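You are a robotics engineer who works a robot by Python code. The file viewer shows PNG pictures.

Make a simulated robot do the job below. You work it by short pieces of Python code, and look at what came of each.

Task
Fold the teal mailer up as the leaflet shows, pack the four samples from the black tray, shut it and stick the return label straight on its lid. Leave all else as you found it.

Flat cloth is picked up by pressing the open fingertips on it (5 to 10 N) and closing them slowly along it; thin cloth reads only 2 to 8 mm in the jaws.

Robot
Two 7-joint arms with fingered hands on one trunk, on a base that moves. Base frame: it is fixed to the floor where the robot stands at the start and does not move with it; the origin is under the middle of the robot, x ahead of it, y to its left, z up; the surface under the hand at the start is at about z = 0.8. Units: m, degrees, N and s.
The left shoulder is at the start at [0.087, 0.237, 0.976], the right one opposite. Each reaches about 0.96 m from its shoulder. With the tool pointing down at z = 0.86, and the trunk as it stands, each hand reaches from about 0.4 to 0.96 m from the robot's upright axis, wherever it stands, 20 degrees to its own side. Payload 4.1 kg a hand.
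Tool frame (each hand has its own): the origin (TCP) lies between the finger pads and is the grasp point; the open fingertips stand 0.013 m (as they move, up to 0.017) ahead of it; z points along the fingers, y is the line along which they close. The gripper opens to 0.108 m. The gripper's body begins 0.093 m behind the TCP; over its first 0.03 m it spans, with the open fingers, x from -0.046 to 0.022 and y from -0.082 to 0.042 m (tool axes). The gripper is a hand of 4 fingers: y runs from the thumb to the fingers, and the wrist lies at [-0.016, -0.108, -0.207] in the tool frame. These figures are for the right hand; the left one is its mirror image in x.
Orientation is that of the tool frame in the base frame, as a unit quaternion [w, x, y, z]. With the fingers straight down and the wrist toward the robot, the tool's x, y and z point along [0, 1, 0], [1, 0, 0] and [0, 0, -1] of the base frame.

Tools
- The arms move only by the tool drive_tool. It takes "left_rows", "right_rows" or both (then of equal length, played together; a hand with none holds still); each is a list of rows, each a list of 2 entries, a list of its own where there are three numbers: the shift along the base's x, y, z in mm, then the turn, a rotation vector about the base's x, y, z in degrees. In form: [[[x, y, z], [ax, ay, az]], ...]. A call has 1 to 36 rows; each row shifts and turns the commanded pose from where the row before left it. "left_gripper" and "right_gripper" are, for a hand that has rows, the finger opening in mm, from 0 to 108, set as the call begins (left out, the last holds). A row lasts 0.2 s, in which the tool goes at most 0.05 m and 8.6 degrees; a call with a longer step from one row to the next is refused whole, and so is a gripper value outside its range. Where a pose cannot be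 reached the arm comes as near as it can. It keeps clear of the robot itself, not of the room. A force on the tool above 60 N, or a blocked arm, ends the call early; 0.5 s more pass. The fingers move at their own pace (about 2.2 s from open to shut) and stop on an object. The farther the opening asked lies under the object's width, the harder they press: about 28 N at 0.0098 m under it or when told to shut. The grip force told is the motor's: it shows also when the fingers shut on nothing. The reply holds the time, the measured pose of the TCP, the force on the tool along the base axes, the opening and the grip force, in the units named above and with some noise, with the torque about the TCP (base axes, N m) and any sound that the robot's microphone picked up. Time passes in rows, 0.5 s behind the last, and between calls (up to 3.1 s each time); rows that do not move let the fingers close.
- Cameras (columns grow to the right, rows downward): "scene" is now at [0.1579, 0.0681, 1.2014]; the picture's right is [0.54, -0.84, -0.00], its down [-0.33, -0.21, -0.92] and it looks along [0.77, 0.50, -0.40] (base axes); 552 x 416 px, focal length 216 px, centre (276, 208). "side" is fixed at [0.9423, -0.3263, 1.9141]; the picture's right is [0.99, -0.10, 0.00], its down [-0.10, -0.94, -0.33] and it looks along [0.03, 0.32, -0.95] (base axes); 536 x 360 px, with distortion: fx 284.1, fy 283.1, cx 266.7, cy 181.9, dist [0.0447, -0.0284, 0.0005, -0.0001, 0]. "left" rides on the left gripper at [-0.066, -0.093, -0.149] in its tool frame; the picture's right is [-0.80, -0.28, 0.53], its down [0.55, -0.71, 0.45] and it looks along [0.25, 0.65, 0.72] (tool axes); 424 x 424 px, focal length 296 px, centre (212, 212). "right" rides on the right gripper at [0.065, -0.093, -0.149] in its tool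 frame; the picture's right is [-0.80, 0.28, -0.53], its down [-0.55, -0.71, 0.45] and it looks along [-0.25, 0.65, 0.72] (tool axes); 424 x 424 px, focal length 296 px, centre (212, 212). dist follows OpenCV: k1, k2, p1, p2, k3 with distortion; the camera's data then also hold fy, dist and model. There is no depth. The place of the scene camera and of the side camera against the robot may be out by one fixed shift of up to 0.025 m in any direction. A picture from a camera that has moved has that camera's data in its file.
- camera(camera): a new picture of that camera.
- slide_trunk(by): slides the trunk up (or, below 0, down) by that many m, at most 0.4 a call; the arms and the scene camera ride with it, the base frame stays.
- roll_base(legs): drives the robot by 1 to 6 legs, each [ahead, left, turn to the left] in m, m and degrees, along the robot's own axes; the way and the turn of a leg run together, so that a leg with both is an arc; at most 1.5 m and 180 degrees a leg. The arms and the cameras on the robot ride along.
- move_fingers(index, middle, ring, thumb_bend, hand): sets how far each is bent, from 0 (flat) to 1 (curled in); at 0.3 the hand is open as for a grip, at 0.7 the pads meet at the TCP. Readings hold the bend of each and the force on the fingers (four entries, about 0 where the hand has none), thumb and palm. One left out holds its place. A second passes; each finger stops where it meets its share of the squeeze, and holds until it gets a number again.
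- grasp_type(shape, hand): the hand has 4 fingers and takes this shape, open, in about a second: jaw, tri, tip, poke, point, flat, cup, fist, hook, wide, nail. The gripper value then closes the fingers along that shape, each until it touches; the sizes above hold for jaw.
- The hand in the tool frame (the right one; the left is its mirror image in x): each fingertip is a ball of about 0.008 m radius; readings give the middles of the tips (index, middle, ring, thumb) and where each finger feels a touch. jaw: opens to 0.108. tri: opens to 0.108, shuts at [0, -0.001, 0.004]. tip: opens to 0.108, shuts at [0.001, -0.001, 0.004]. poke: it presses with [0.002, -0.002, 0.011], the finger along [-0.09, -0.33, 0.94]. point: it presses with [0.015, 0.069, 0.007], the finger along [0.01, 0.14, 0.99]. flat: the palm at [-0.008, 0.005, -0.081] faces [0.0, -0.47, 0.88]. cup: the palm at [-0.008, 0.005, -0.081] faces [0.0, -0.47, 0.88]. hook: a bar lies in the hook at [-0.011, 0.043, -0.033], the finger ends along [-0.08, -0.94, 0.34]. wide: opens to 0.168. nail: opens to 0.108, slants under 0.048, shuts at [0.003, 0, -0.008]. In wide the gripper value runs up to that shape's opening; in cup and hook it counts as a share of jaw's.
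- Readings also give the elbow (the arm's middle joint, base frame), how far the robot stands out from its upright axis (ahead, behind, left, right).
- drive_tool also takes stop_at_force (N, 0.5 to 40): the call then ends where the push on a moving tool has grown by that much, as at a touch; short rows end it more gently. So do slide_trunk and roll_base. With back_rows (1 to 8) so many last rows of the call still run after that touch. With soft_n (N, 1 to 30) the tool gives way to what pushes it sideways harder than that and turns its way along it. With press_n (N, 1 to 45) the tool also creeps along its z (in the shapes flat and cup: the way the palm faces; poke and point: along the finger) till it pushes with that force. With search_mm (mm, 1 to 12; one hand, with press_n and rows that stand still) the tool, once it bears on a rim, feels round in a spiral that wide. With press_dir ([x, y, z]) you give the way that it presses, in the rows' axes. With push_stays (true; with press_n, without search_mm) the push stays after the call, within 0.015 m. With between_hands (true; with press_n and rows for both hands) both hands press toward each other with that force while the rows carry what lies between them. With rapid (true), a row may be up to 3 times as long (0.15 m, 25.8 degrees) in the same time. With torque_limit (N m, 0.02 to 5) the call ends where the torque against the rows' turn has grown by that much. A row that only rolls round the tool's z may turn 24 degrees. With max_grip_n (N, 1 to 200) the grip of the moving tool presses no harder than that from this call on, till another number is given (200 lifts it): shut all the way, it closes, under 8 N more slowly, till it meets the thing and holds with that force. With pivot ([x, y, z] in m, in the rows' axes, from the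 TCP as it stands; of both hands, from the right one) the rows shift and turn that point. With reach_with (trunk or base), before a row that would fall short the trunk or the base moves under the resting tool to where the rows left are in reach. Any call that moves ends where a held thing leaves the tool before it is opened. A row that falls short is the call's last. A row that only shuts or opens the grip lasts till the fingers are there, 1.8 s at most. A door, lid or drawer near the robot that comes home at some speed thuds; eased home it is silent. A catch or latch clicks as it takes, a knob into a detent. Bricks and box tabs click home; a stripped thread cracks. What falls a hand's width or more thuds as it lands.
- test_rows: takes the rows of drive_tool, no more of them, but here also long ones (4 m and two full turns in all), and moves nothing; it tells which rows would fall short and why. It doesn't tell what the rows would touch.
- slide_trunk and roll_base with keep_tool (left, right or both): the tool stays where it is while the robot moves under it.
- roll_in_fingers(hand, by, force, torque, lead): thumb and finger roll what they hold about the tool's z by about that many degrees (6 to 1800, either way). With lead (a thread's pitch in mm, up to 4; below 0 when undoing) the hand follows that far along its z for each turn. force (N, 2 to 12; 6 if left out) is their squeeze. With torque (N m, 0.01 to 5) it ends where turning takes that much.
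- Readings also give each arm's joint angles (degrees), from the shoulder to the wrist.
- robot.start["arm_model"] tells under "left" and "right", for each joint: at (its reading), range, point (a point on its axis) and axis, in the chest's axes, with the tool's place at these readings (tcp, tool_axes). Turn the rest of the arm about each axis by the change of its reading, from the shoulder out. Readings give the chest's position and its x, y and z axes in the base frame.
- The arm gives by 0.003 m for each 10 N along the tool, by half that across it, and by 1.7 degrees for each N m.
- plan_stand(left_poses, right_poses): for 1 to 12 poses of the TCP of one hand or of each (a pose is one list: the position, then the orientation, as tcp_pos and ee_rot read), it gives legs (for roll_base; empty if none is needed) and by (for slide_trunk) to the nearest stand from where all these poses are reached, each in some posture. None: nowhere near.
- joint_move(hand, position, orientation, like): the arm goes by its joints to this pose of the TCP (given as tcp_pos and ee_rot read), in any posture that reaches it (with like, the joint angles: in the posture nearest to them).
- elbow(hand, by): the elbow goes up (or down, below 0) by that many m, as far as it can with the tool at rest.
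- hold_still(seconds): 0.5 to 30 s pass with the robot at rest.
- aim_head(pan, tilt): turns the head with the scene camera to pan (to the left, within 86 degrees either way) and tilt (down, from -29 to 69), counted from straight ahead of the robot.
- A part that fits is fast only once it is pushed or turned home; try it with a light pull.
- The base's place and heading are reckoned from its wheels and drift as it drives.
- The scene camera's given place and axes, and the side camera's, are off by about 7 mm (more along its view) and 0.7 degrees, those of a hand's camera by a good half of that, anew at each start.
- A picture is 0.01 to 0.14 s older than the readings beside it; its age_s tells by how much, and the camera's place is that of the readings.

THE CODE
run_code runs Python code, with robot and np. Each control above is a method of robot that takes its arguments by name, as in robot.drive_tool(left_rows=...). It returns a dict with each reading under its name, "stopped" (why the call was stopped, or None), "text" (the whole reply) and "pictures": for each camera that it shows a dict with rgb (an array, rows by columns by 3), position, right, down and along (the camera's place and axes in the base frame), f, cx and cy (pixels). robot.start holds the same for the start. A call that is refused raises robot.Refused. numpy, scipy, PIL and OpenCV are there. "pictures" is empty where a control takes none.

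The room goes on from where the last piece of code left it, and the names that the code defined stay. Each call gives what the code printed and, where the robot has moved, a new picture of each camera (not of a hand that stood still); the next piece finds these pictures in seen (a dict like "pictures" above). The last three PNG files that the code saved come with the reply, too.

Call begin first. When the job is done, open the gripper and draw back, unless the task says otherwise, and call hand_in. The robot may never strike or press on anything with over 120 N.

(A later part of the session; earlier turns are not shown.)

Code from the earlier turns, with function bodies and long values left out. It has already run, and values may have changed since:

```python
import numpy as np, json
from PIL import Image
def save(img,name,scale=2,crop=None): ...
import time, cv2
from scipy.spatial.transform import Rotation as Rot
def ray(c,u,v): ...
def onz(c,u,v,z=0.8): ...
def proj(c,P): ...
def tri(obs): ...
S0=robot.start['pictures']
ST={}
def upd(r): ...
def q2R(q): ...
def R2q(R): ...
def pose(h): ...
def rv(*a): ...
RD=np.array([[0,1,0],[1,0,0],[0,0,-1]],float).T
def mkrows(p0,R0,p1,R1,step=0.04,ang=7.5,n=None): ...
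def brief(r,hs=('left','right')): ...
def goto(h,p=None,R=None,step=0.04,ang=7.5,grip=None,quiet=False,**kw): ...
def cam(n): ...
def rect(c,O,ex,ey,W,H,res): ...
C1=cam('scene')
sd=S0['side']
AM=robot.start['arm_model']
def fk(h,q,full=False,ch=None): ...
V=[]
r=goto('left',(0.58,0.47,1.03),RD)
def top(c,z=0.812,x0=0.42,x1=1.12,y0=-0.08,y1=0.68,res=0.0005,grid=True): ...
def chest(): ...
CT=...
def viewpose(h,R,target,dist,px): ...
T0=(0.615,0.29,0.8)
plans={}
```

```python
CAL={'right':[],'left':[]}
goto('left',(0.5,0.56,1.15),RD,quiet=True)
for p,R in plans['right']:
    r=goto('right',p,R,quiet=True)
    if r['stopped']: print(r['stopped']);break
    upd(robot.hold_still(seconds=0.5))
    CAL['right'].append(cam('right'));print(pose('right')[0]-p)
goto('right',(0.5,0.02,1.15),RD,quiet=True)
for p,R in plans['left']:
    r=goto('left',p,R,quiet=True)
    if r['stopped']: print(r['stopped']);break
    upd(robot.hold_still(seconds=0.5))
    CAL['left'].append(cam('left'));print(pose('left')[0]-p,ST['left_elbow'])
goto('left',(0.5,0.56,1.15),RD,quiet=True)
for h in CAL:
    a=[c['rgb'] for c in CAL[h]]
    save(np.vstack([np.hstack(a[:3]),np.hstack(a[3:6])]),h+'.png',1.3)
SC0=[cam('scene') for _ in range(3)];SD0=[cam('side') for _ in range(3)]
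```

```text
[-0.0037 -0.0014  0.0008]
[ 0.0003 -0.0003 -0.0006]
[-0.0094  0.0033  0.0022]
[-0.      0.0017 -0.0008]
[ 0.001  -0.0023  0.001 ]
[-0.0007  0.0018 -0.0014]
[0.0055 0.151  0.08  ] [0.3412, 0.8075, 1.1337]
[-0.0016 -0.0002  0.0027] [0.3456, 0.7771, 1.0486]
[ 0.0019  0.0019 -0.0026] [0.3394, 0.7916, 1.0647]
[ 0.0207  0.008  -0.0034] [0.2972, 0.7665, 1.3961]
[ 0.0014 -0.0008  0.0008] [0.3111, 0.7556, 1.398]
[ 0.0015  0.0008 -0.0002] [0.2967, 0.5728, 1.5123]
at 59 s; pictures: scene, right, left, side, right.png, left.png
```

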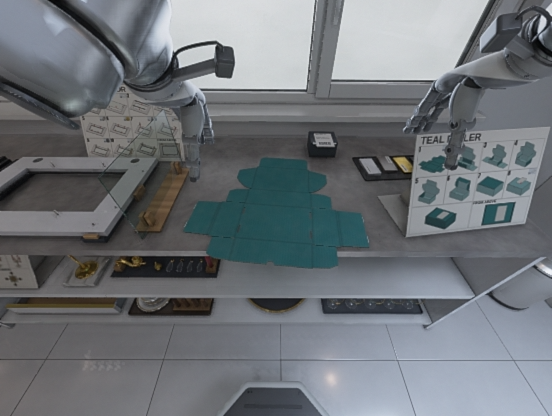

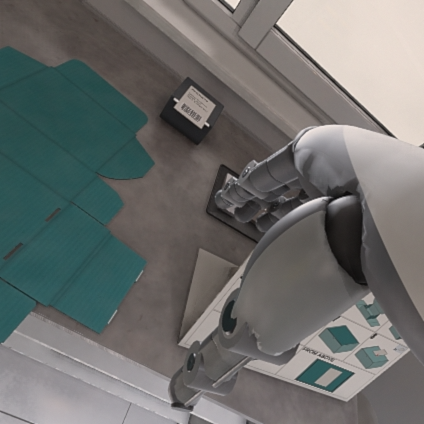

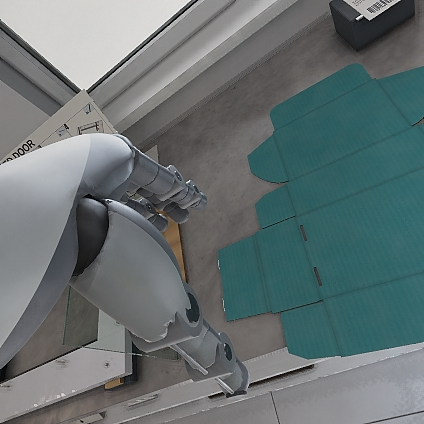

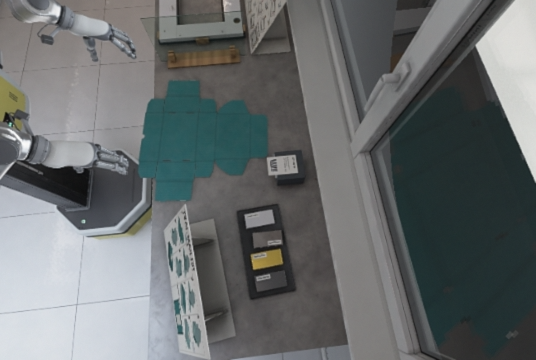

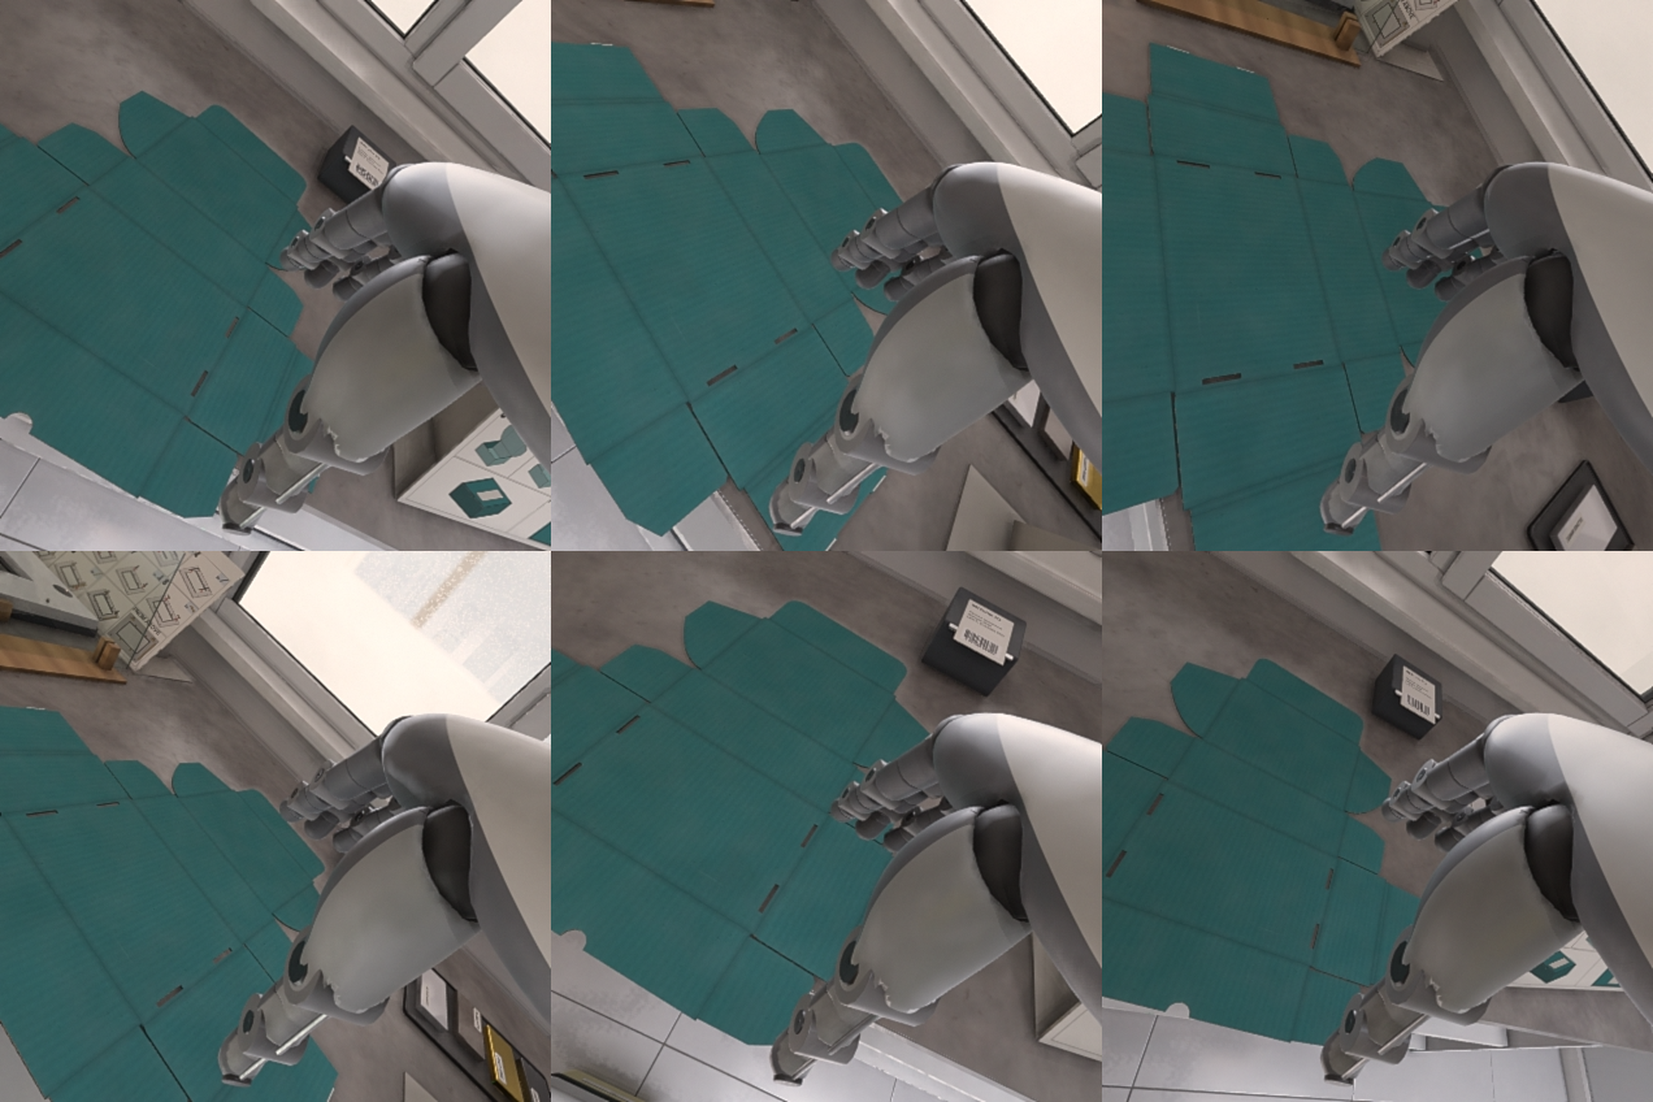

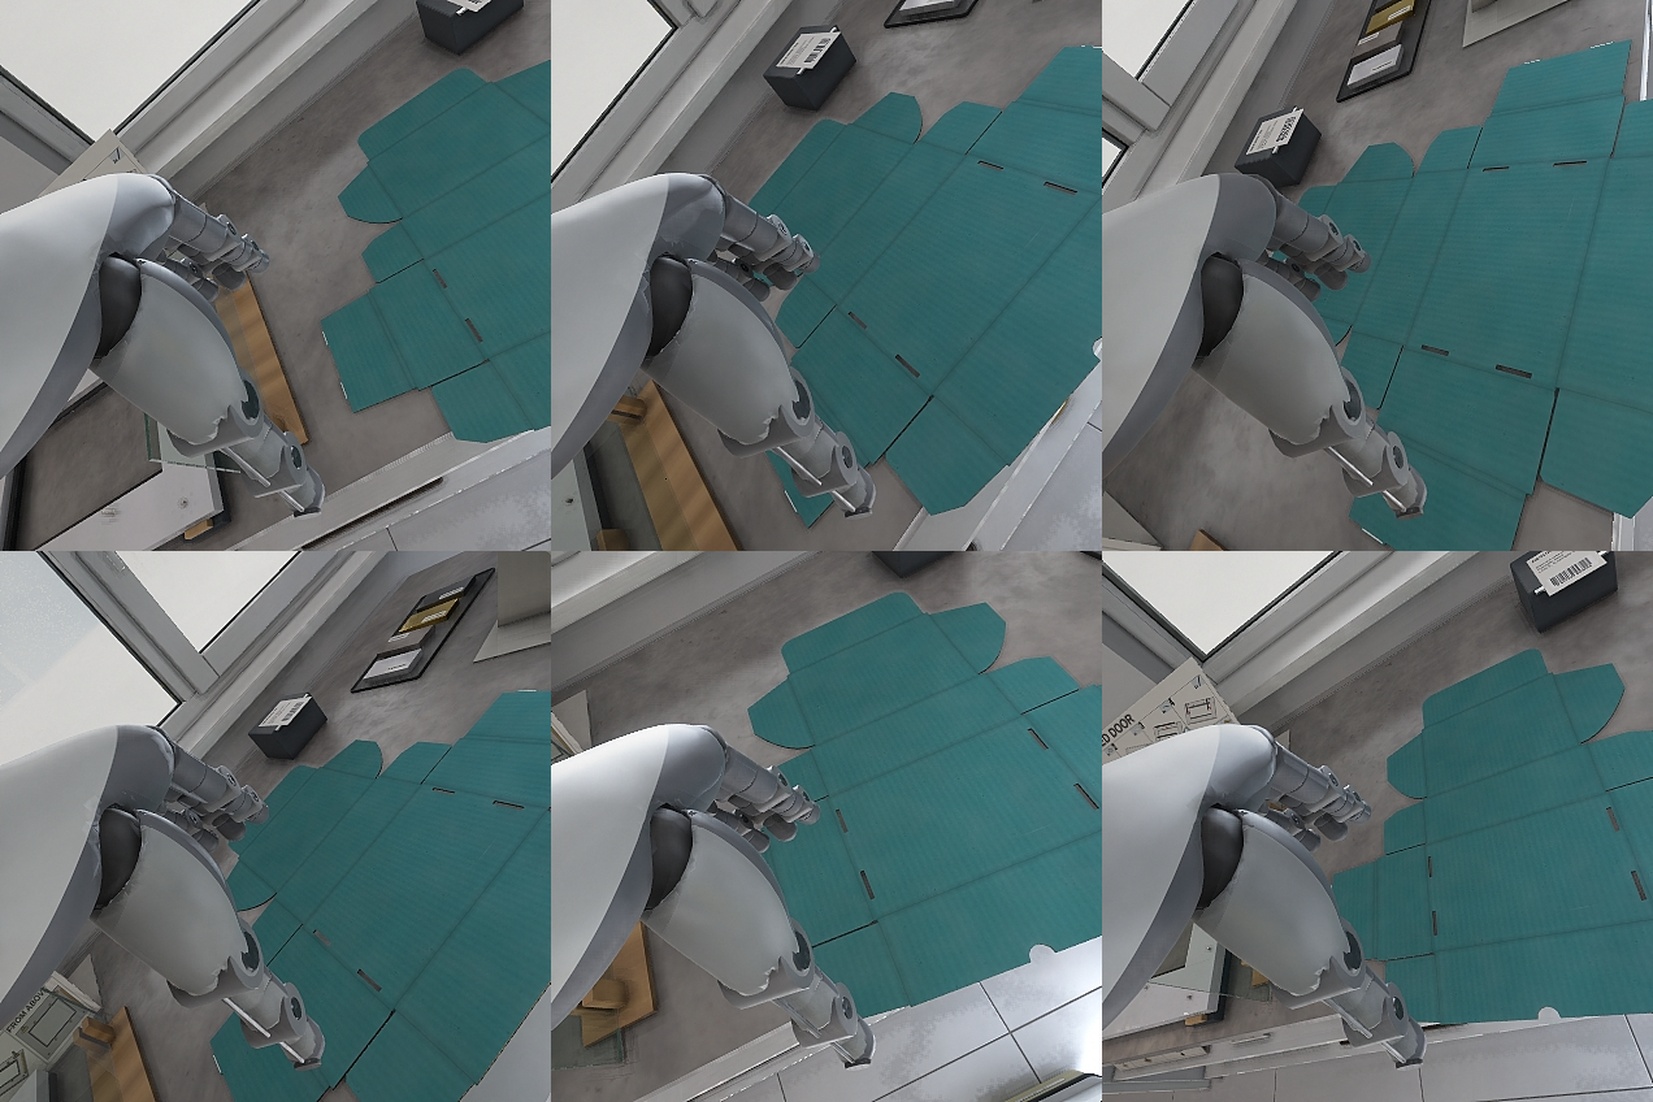

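```python
from scipy.optimize import least_squares
def slotcent(c,P,z):
    # rectify 5x2.4 cm patch, find the non-teal blob centroid
    res=0.0002;ex=np.array([np.cos(-0.095),np.sin(-0.095),0]);ey=np.array([-ex[1],ex[0],0])
    O=np.array([P[0],P[1],z])-0.027*ex-0.016*ey
    uv=proj(c,np.array([O+0.008*ex+0.012*ey,O+0.046*ex+0.02*ey]))
    if uv.min()<1 or uv.max()>422: return None
    im=rect(c,O,ex,ey,0.054,0.032,res).astype(float)
    s=(im[...,1]-im[...,0])/(im[...,1]+im[...,0]+1);s0=np.median(s)
    w=np.clip((s0-s)/s0-0.35,0,None)
    n,lab,st,ce=cv2.connectedComponentsWithStats((w>0).astype(np.uint8))
    best=None
    for i in range(1,n):
        if 0.024<st[i,2]*res<0.04 and st[i,3]*res<0.012: best=i
    if best is None: return None
    m=(lab==best)*w;vs,us=np.mgrid[:m.shape[0],:m.shape[1]]
    Q=O+ex*res*(m*us).sum()/m.sum()+ey*res*(m*vs).sum()/m.sum()
    return proj(c,Q),Q
SL=np.array([[0.668,0.402],[0.589,0.409],[0.648,0.174],[0.568,0.181]])
obs=[]
for h in CAL:
    for i,c in enumerate(CAL[h]+[V[0] if h=='right' else V[1]]):
        for j,P in enumerate(SL):
            o=slotcent(c,P,0.803)
            if o is not None: obs.append((h,c,j,o[0]));print(h,i,j,o[1][:2],end=' | ')
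        print()
def corr(c,x):
    Rc=np.array([c['right'],c['down'],c['along']],float).T
    d=dict(c);d['position']=np.array(c['position'])+Rc@x[:3];Rn=Rc@Rot.from_rotvec(x[3:6]).as_matrix()
    d['right'],d['down'],d['along']=Rn[:,0],Rn[:,1],Rn[:,2];return d
def resid(x):
    out=[]
    for h,c,j,uv in obs:
        xc=x[:6] if h=='right' else x[6:12]
        out+=list((proj(corr(c,xc),[x[13+2*j],x[14+2*j],x[12]])-uv)/0.5)
    out+=list(x[0:3]/0.003)+list(x[6:9]/0.003)+list(x[3:6]/0.005)+list(x[9:12]/0.005)
    return np.array(out)
x0=np.r_[np.zeros(12),0.803,SL.ravel()]
so=least_squares(resid,x0,loss='soft_l1');print(so.x,np.std(resid(so.x)[:-12])*0.5)
```

```text
right 0 0 [0.6707 0.4026] | right 0 2 [0.648  0.1715] | right 0 3 [0.5665 0.179 ] | 
right 1 0 [0.6711 0.4019] | right 1 1 [0.5891 0.4094] | right 1 2 [0.6477 0.1713] | right 1 3 [0.5665 0.1787] | 
right 2 0 [0.6686 0.4022] | right 2 1 [0.5869 0.41  ] | right 2 2 [0.6456 0.1716] | right 2 3 [0.5642 0.1791] | 
right 3 0 [0.6704 0.4028] | right 3 1 [0.5876 0.4103] | right 3 2 [0.6463 0.1721] | right 3 3 [0.5643 0.1796] | 
right 4 0 [0.6711 0.4007] | right 4 1 [0.5893 0.4081] | right 4 2 [0.649  0.1703] | right 4 3 [0.5671 0.1778] | 
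right 5 0 [0.6701 0.4   ] | right 5 1 [0.5889 0.4076] | right 5 2 [0.649  0.1704] | right 5 3 [0.5661 0.1784] | 
right 6 2 [0.6478 0.1736] | right 6 3 [0.5661 0.181 ] | 
left 0 0 [0.67   0.4058] | left 0 1 [0.5894 0.4122] | 
left 1 0 [0.6698 0.4014] | left 1 1 [0.5888 0.4079] | left 1 2 [0.6512 0.1769] | left 1 3 [0.5712 0.1831] | 
left 2 0 [0.6713 0.3997] | left 2 1 [0.5912 0.4061] | left 2 2 [0.6535 0.1739] | left 2 3 [0.5726 0.1801] | 
left 3 0 [0.6699 0.4018] | left 3 1 [0.5901 0.4081] | left 3 2 [0.6531 0.1754] | left 3 3 [0.5724 0.1817] | 
left 4 0 [0.6662 0.4036] | left 4 1 [0.5866 0.4099] | left 4 2 [0.6486 0.1793] | 
left 5 0 [0.6663 0.4055] | left 5 1 [0.5859 0.4118] | left 5 2 [0.6487 0.179 ] | 
left 6 0 [0.6699 0.4042] | left 6 1 [0.59   0.4104] | 
[ 0.      0.0016  0.004  -0.0005 -0.0034 -0.0098  0.0006 -0.0002 -0.0049  0.0032  0.0101  0.003   0.8019  0.6664  0.3984  0.5856  0.4054  0.6467  0.1706
  0.5655  0.1774] 0.3426212667937019
at 59 s; pictures: none, as the robot has not moved
```

```python
XC={'right':so.x[:6].copy(),'left':so.x[6:12].copy(),'scene':np.zeros(6),'side':np.zeros(6)}
def cam(n):
    c=robot.camera(camera=n)['pictures'][n];return corr(c,XC[n])
CC={h:[corr(c,XC[h]) for c in CAL[h]+[V[0] if h=='right' else V[1]]] for h in CAL}
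B0=np.array([0.616,0.288,0.8]);YAW=-4.97
def btop(c,z,B,yaw,x0=-0.18,x1=0.42,y0=-0.32,y1=0.32,res=0.0004):
    Rz=rv(0,0,yaw)
    im=rect(c,np.array([B[0],B[1],z])+Rz@[x1,y1,0],Rz@[0,-1,0],Rz@[-1,0,0],y1-y0,x1-x0,res).copy()
    im=np.clip(im.astype(float)*1.6,0,255).astype(np.uint8)
    for x in np.arange(np.ceil(x0*50)/50,x1,0.02):
        v=int(round((x1-x)/res));cv2.putText(im,f'{x*1000:.0f}',(2,v+4),0,0.4,(255,255,0),1)
        for y in np.arange(np.ceil(y0*50)/50,y1,0.02):
            cv2.drawMarker(im,(int(round((y1-y)/res)),v),(255,255,0),0,3,1)
    for y in np.arange(np.ceil(y0*50)/50,y1,0.02):
        u=int(round((y1-y)/res));cv2.putText(im,f'{y*1000:.0f}',(u-12,12),0,0.4,(255,255,0),1)
    return im
Image.fromarray(btop(CC['right'][4],0.803,B0,YAW)).save('a.png')
Image.fromarray(btop(CC['right'][6],0.803,B0,YAW)).save('b.png')
Image.fromarray(btop(CC['left'][2],0.803,B0,YAW)).save('c.png')
```

```text
at 59 s; pictures: a.png, b.png, c.png
```

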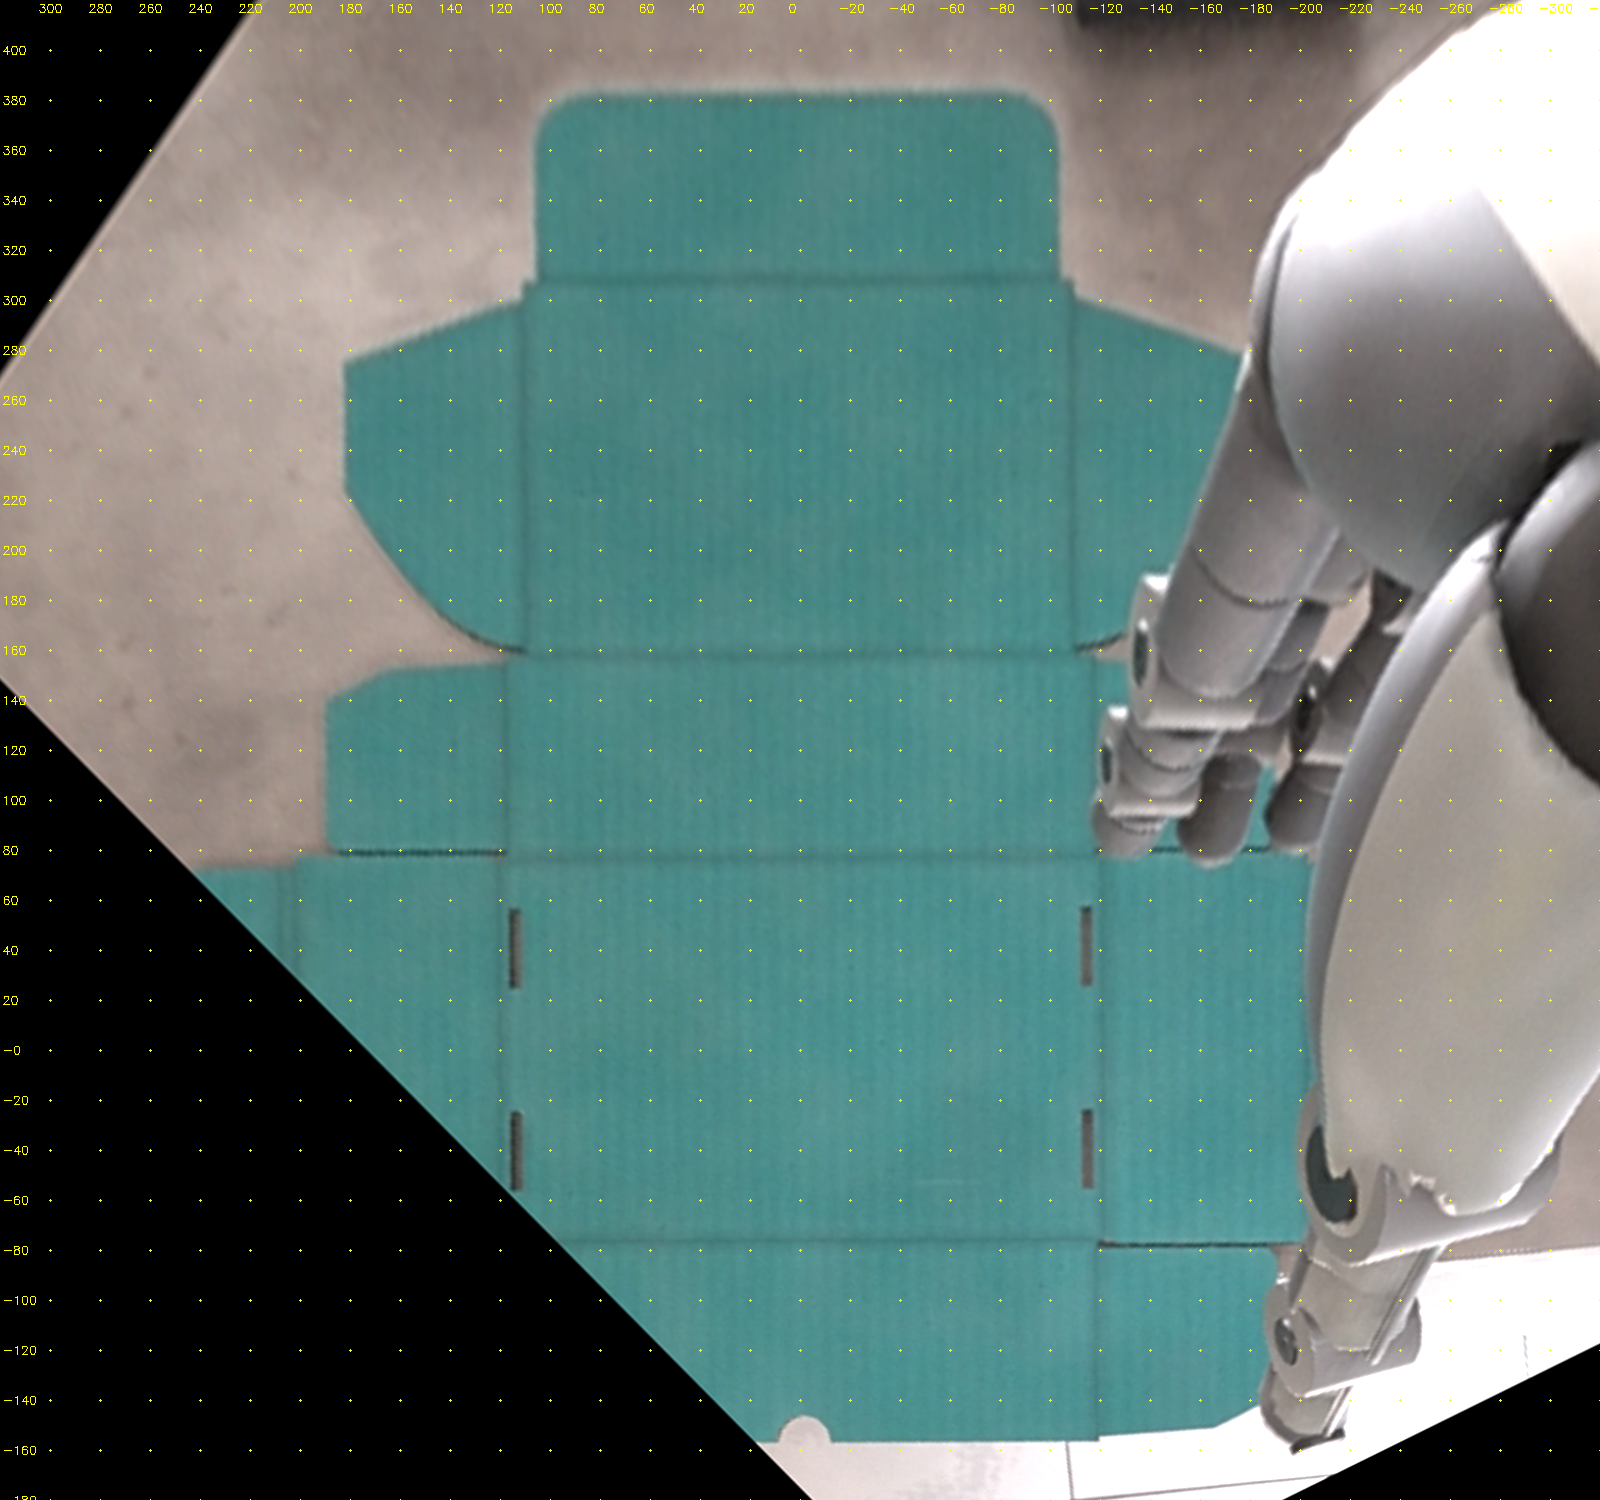

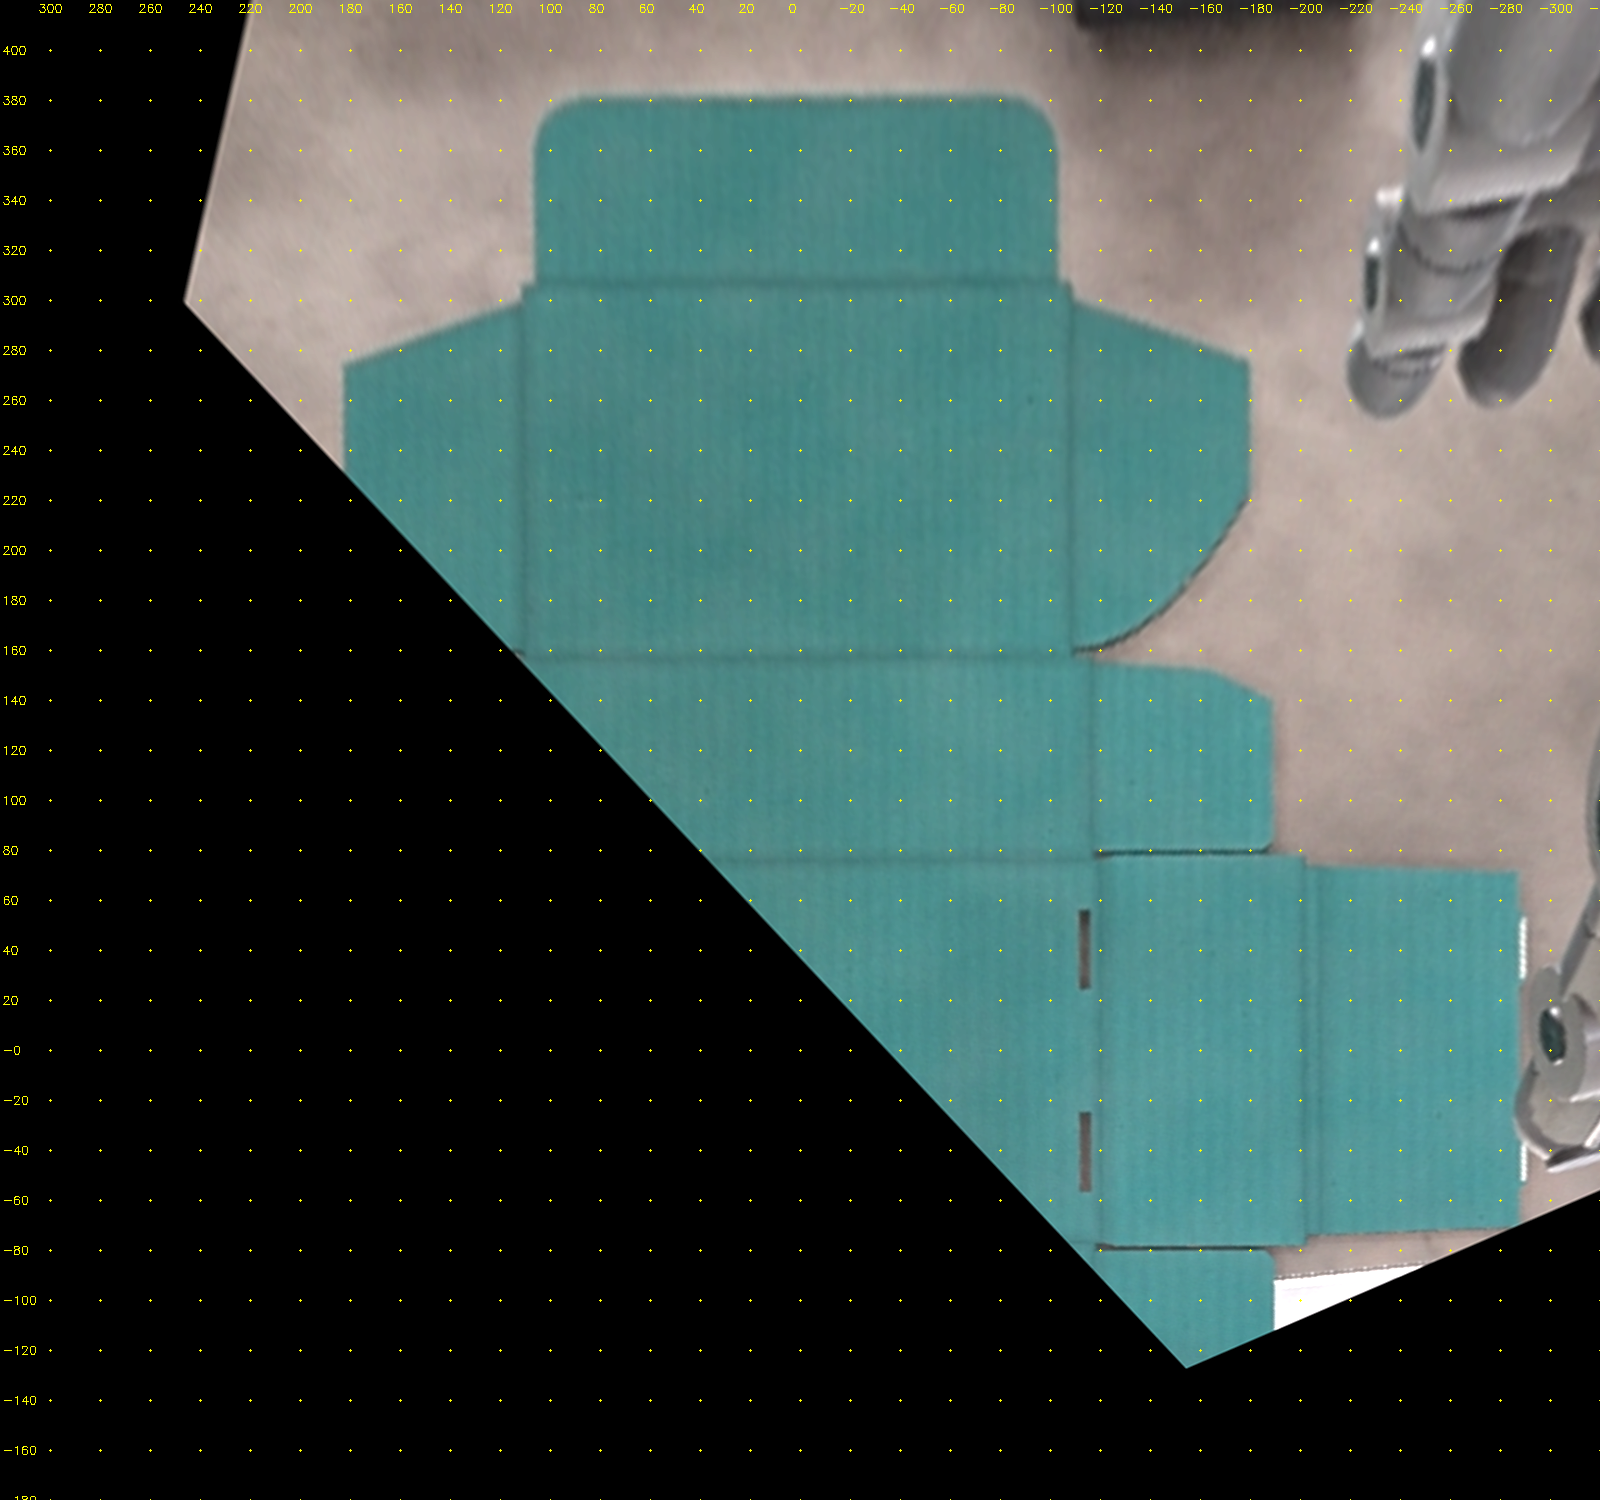

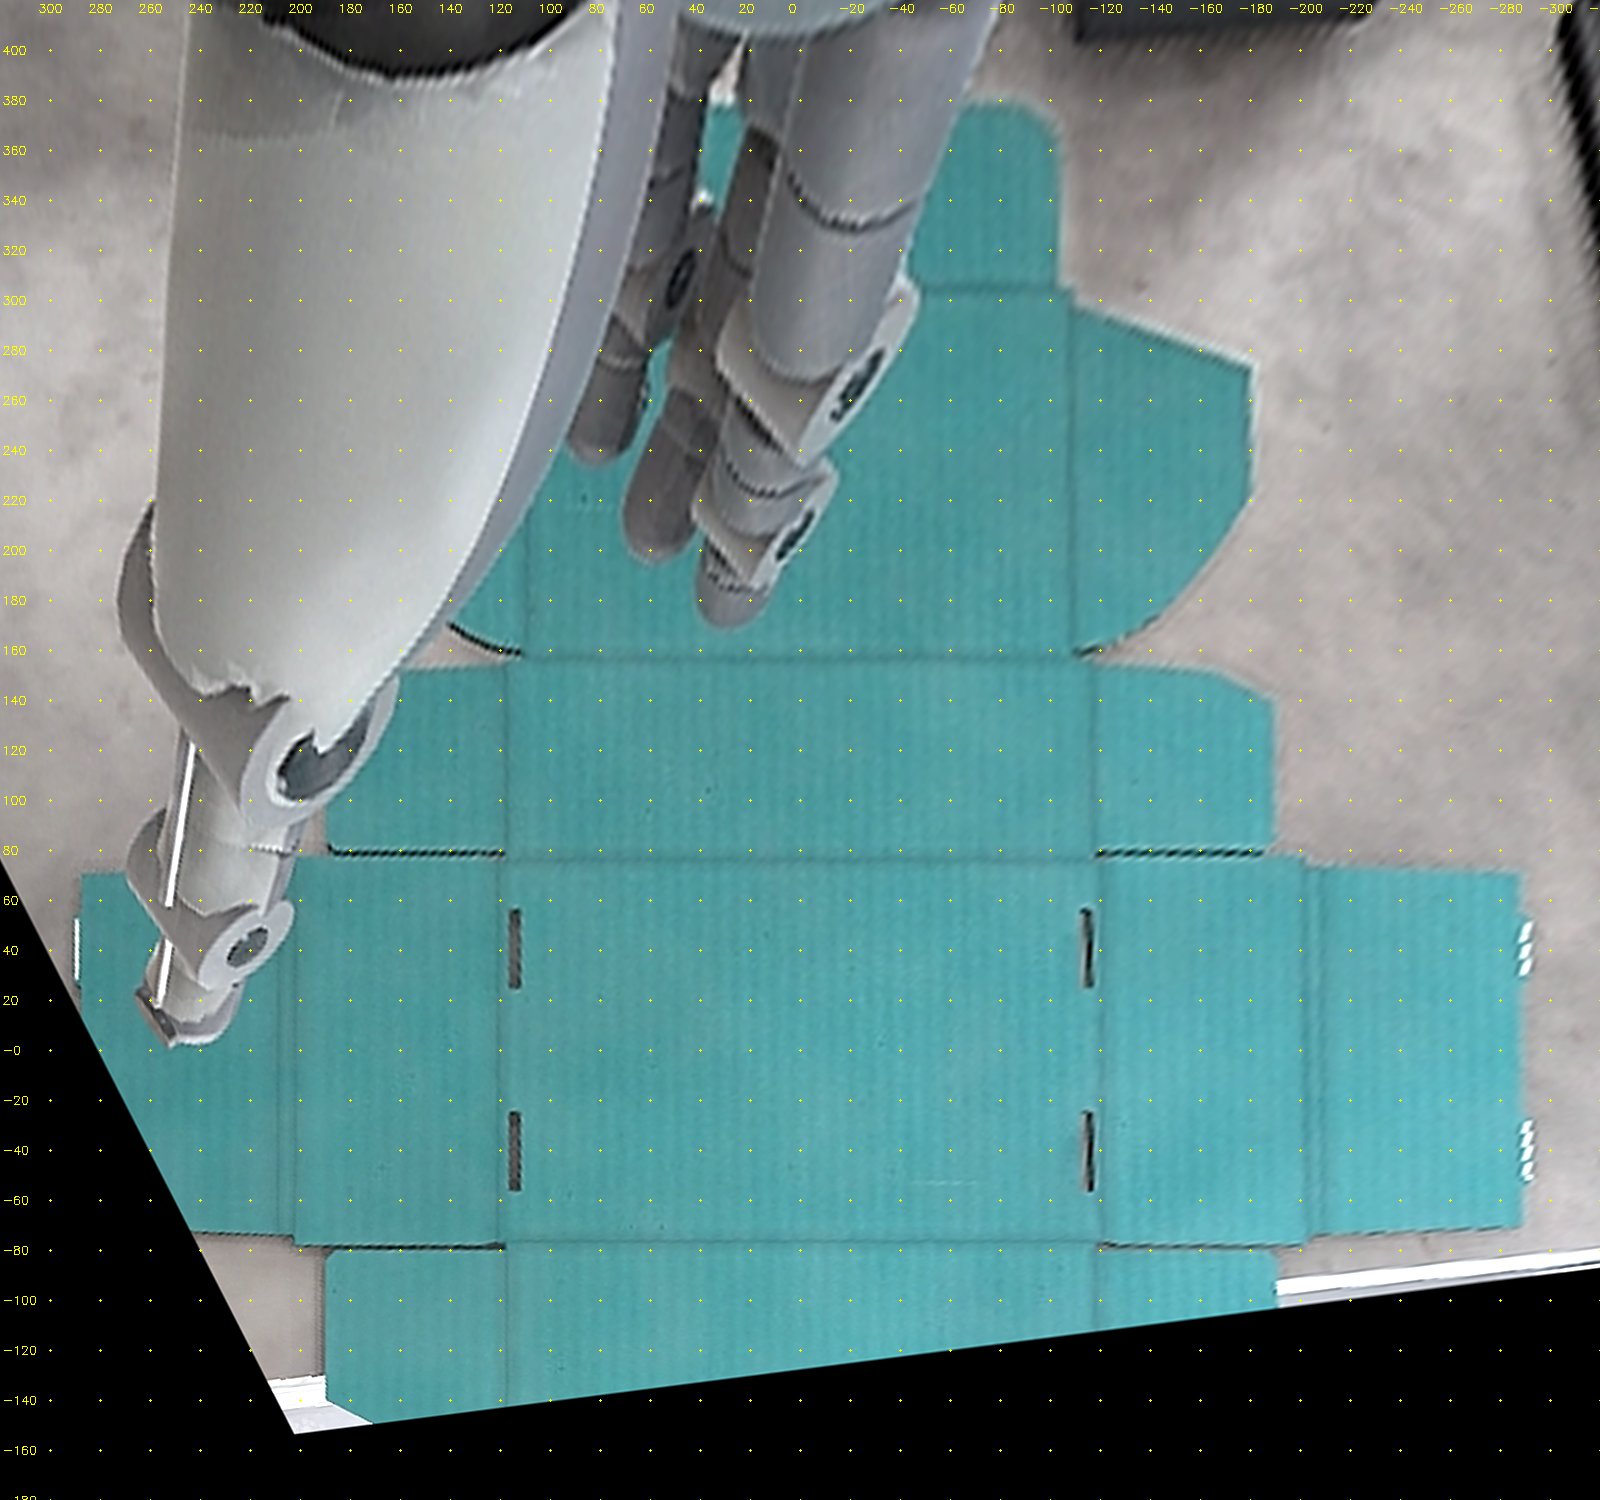

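```python
# panel model, mm, blank frame. each: parent, hinge point, hinge axis (positive = fold up/in), polygon
def mir(P): return [(x,-y) for x,y in P]
def mirx(P): return [(-x,y) for x,y in P]
ear=[(79.5,117.5),(79.5,185),(83,189.5),(140,189.5),(151.5,166),(155,117.5)]
wing=[(159,109.5),(162,123),(169,138),(182,152),(200,166.5),(222,181.5),(275,181.5),(300,109.5)]
side=[(-78,120.5),(-78,202),(78,202),(78,120.5)];strip=[(-74,202),(-74,208.5),(74,208.5),(74,202)]
inner=[(-74,208.5),(-70.5,287.5),(70.5,287.5),(74,208.5)]
PAN={'base':(None,None,None,[(-76.5,-120.5),(76.5,-120.5),(76.5,120.5),(-76.5,120.5)]),
'F':('base',(-76.5,0),(0,1),[(-76.5,-117.5),(-157,-117.5),(-157,-10),(-150,-7),(-147,0),(-150,7),(-157,10),(-157,117.5),(-76.5,117.5)]),
'B':('base',(76.5,0),(0,-1),[(76.5,-117.5),(157.5,-117.5),(157.5,117.5),(76.5,117.5)]),
'eFL':('F',(0,117.5),(1,0),mirx(ear)),'eFR':('F',(0,-117.5),(-1,0),mir(mirx(ear))),
'eBL':('B',(0,117.5),(1,0),ear),'eBR':('B',(0,-117.5),(-1,0),mir(ear)),
'lid':('B',(157.5,0),(0,-1),[(157.5,-109.5),(307,-109.5),(307,109.5),(157.5,109.5)]),
'T':('lid',(307,0),(0,-1),[(307,-104.5),(362,-104.5),(376,-98.5),(382,-84.5),(382,84.5),(376,98.5),(362,104.5),(307,104.5)]),
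'wL':('lid',(0,109.5),(1,0),wing),'wR':('lid',(0,-109.5),(-1,0),mir(wing)),
'sL':('base',(0,120.5),(1,0),side),'sR':('base',(0,-120.5),(-1,0),mir(side)),
'tL':('sL',(0,202),(1,0),strip),'tR':('sR',(0,-202),(-1,0),mir(strip)),
'iL':('tL',(0,208.5),(1,0),inner),'iR':('tR',(0,-208.5),(-1,0),mir(inner))}
ZM=0.8018
M={'x':0.616,'y':0.288,'yaw':-4.97,'z':ZM,'pitch':0,'roll':0}
def frames(m):
    T={}
    for n,(par,hp,ax,poly) in PAN.items():
        if par is None: T[n]=(rv(0,0,m['yaw'])@rv(0,m.get('pitch',0),0)@rv(m.get('roll',0),0,0),np.array([m['x'],m['y'],m.get('z',ZM)]))
        else:
            R,t=T[par];Ri=rv(np.array([ax[0],ax[1],0])*m.get(n,0));p=np.array([hp[0],hp[1],0])/1000
            T[n]=(R@Ri,t+R@(p-Ri@p))
    return T
def ppt(m,n,x,y,z=0):
    R,t=frames(m)[n];return R@(np.array([x,y,z])/1000)+t
def polys(m):
    T=frames(m);return {n:(np.c_[np.array(PAN[n][3]),np.zeros(len(PAN[n][3]))]/1000)@T[n][0].T+T[n][1] for n in PAN}
def overlay(c,m,scale=3,crop=None,gain=1.4,only=None,extra=None):
    im=Image.fromarray(np.clip(np.asarray(c['rgb'])*float(gain),0,255).astype(np.uint8))
    if crop is None: crop=(0,0,im.width,im.height)
    im=im.crop(crop);im=np.array(im.resize((int(im.width*scale),int(im.height*scale)),Image.LANCZOS))
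    def tp(P): return ((proj(c,P)+0.5-np.array(crop[:2]))*scale-0.5)
    if m is not None:
        for n,P in polys(m).items():
            if only and n not in only: continue
            if ((P-c['position'])@c['along']).min()<0.03: continue
            cv2.polylines(im,[np.round(tp(P)*16).astype(np.int32)],True,(255,60,60) if n[0] in 'ew' else (255,255,0),1,cv2.LINE_AA,4)
    if extra is not None:
        for P in extra: cv2.drawMarker(im,tuple(np.round(tp(np.array(P))).astype(int).tolist()),(255,0,255),0,9,1)
    return im
def tealness(rgb):
    a=np.asarray(rgb).astype(float);return (a[...,1]-a[...,0])/(a[...,1]+a[...,0]+8)
def silh(c,m,ss=4,shape=None):
    H,W=c['rgb'].shape[:2];im=np.zeros((H*ss,W*ss),np.uint8)
    for n,P in polys(m).items():
        if ((P-c['position'])@c['along']).min()<0.02: continue
        cv2.fillPoly(im,[np.round(((proj(c,P)+0.5)*ss-0.5)*16).astype(np.int32)],255,cv2.LINE_8,4)
    return cv2.resize(im,(W,H),interpolation=cv2.INTER_AREA)/255.
from scipy.ndimage import gaussian_filter
def avg(cs):
    d=dict(cs[0]);d['rgb']=np.mean([c['rgb'] for c in cs],0).astype(np.uint8);return d
for n,cs in(('scene',SC0),('side',SD0)):
    c=avg(cs);t=tealness(c['rgb']);t=np.clip((t-0.02)/(np.percentile(t[silh(c,M)>0.9],30)-0.02),0,1)
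    roi=cv2.dilate((silh(c,M)>0).astype(np.uint8),np.ones((17,17)))>0
    x=np.zeros(6)
    for sg in(2.0,0.8):
        tg=gaussian_filter(t,sg)
        f=lambda x:np.r_[(gaussian_filter(silh(corr(c,(x-1)*0.01),M),sg)-tg)[roi]/0.15,(x[:3]-1)/1.2,(x[3:]-1)/1.0]
        s_=least_squares(f,x/0.01+1,diff_step=0.08);x=(s_.x-1)*0.01
    print(n,x,s_.cost);XC[n]=x
Image.fromarray(overlay(corr(avg(SC0),XC['scene']),M,6,(170,120,390,280))).save('a.png')
Image.fromarray(overlay(corr(avg(SD0),XC['side']),M,7,(130,70,310,210))).save('b.png')
```

```text
scene [ 0.0074  0.0195  0.0012 -0.0003 -0.0033 -0.0047] 1110.2681773776471
side [ 0.0001  0.015  -0.0009 -0.0016 -0.0042 -0.0047] 665.8075035636381
at 59 s; pictures: a.png, b.png
```

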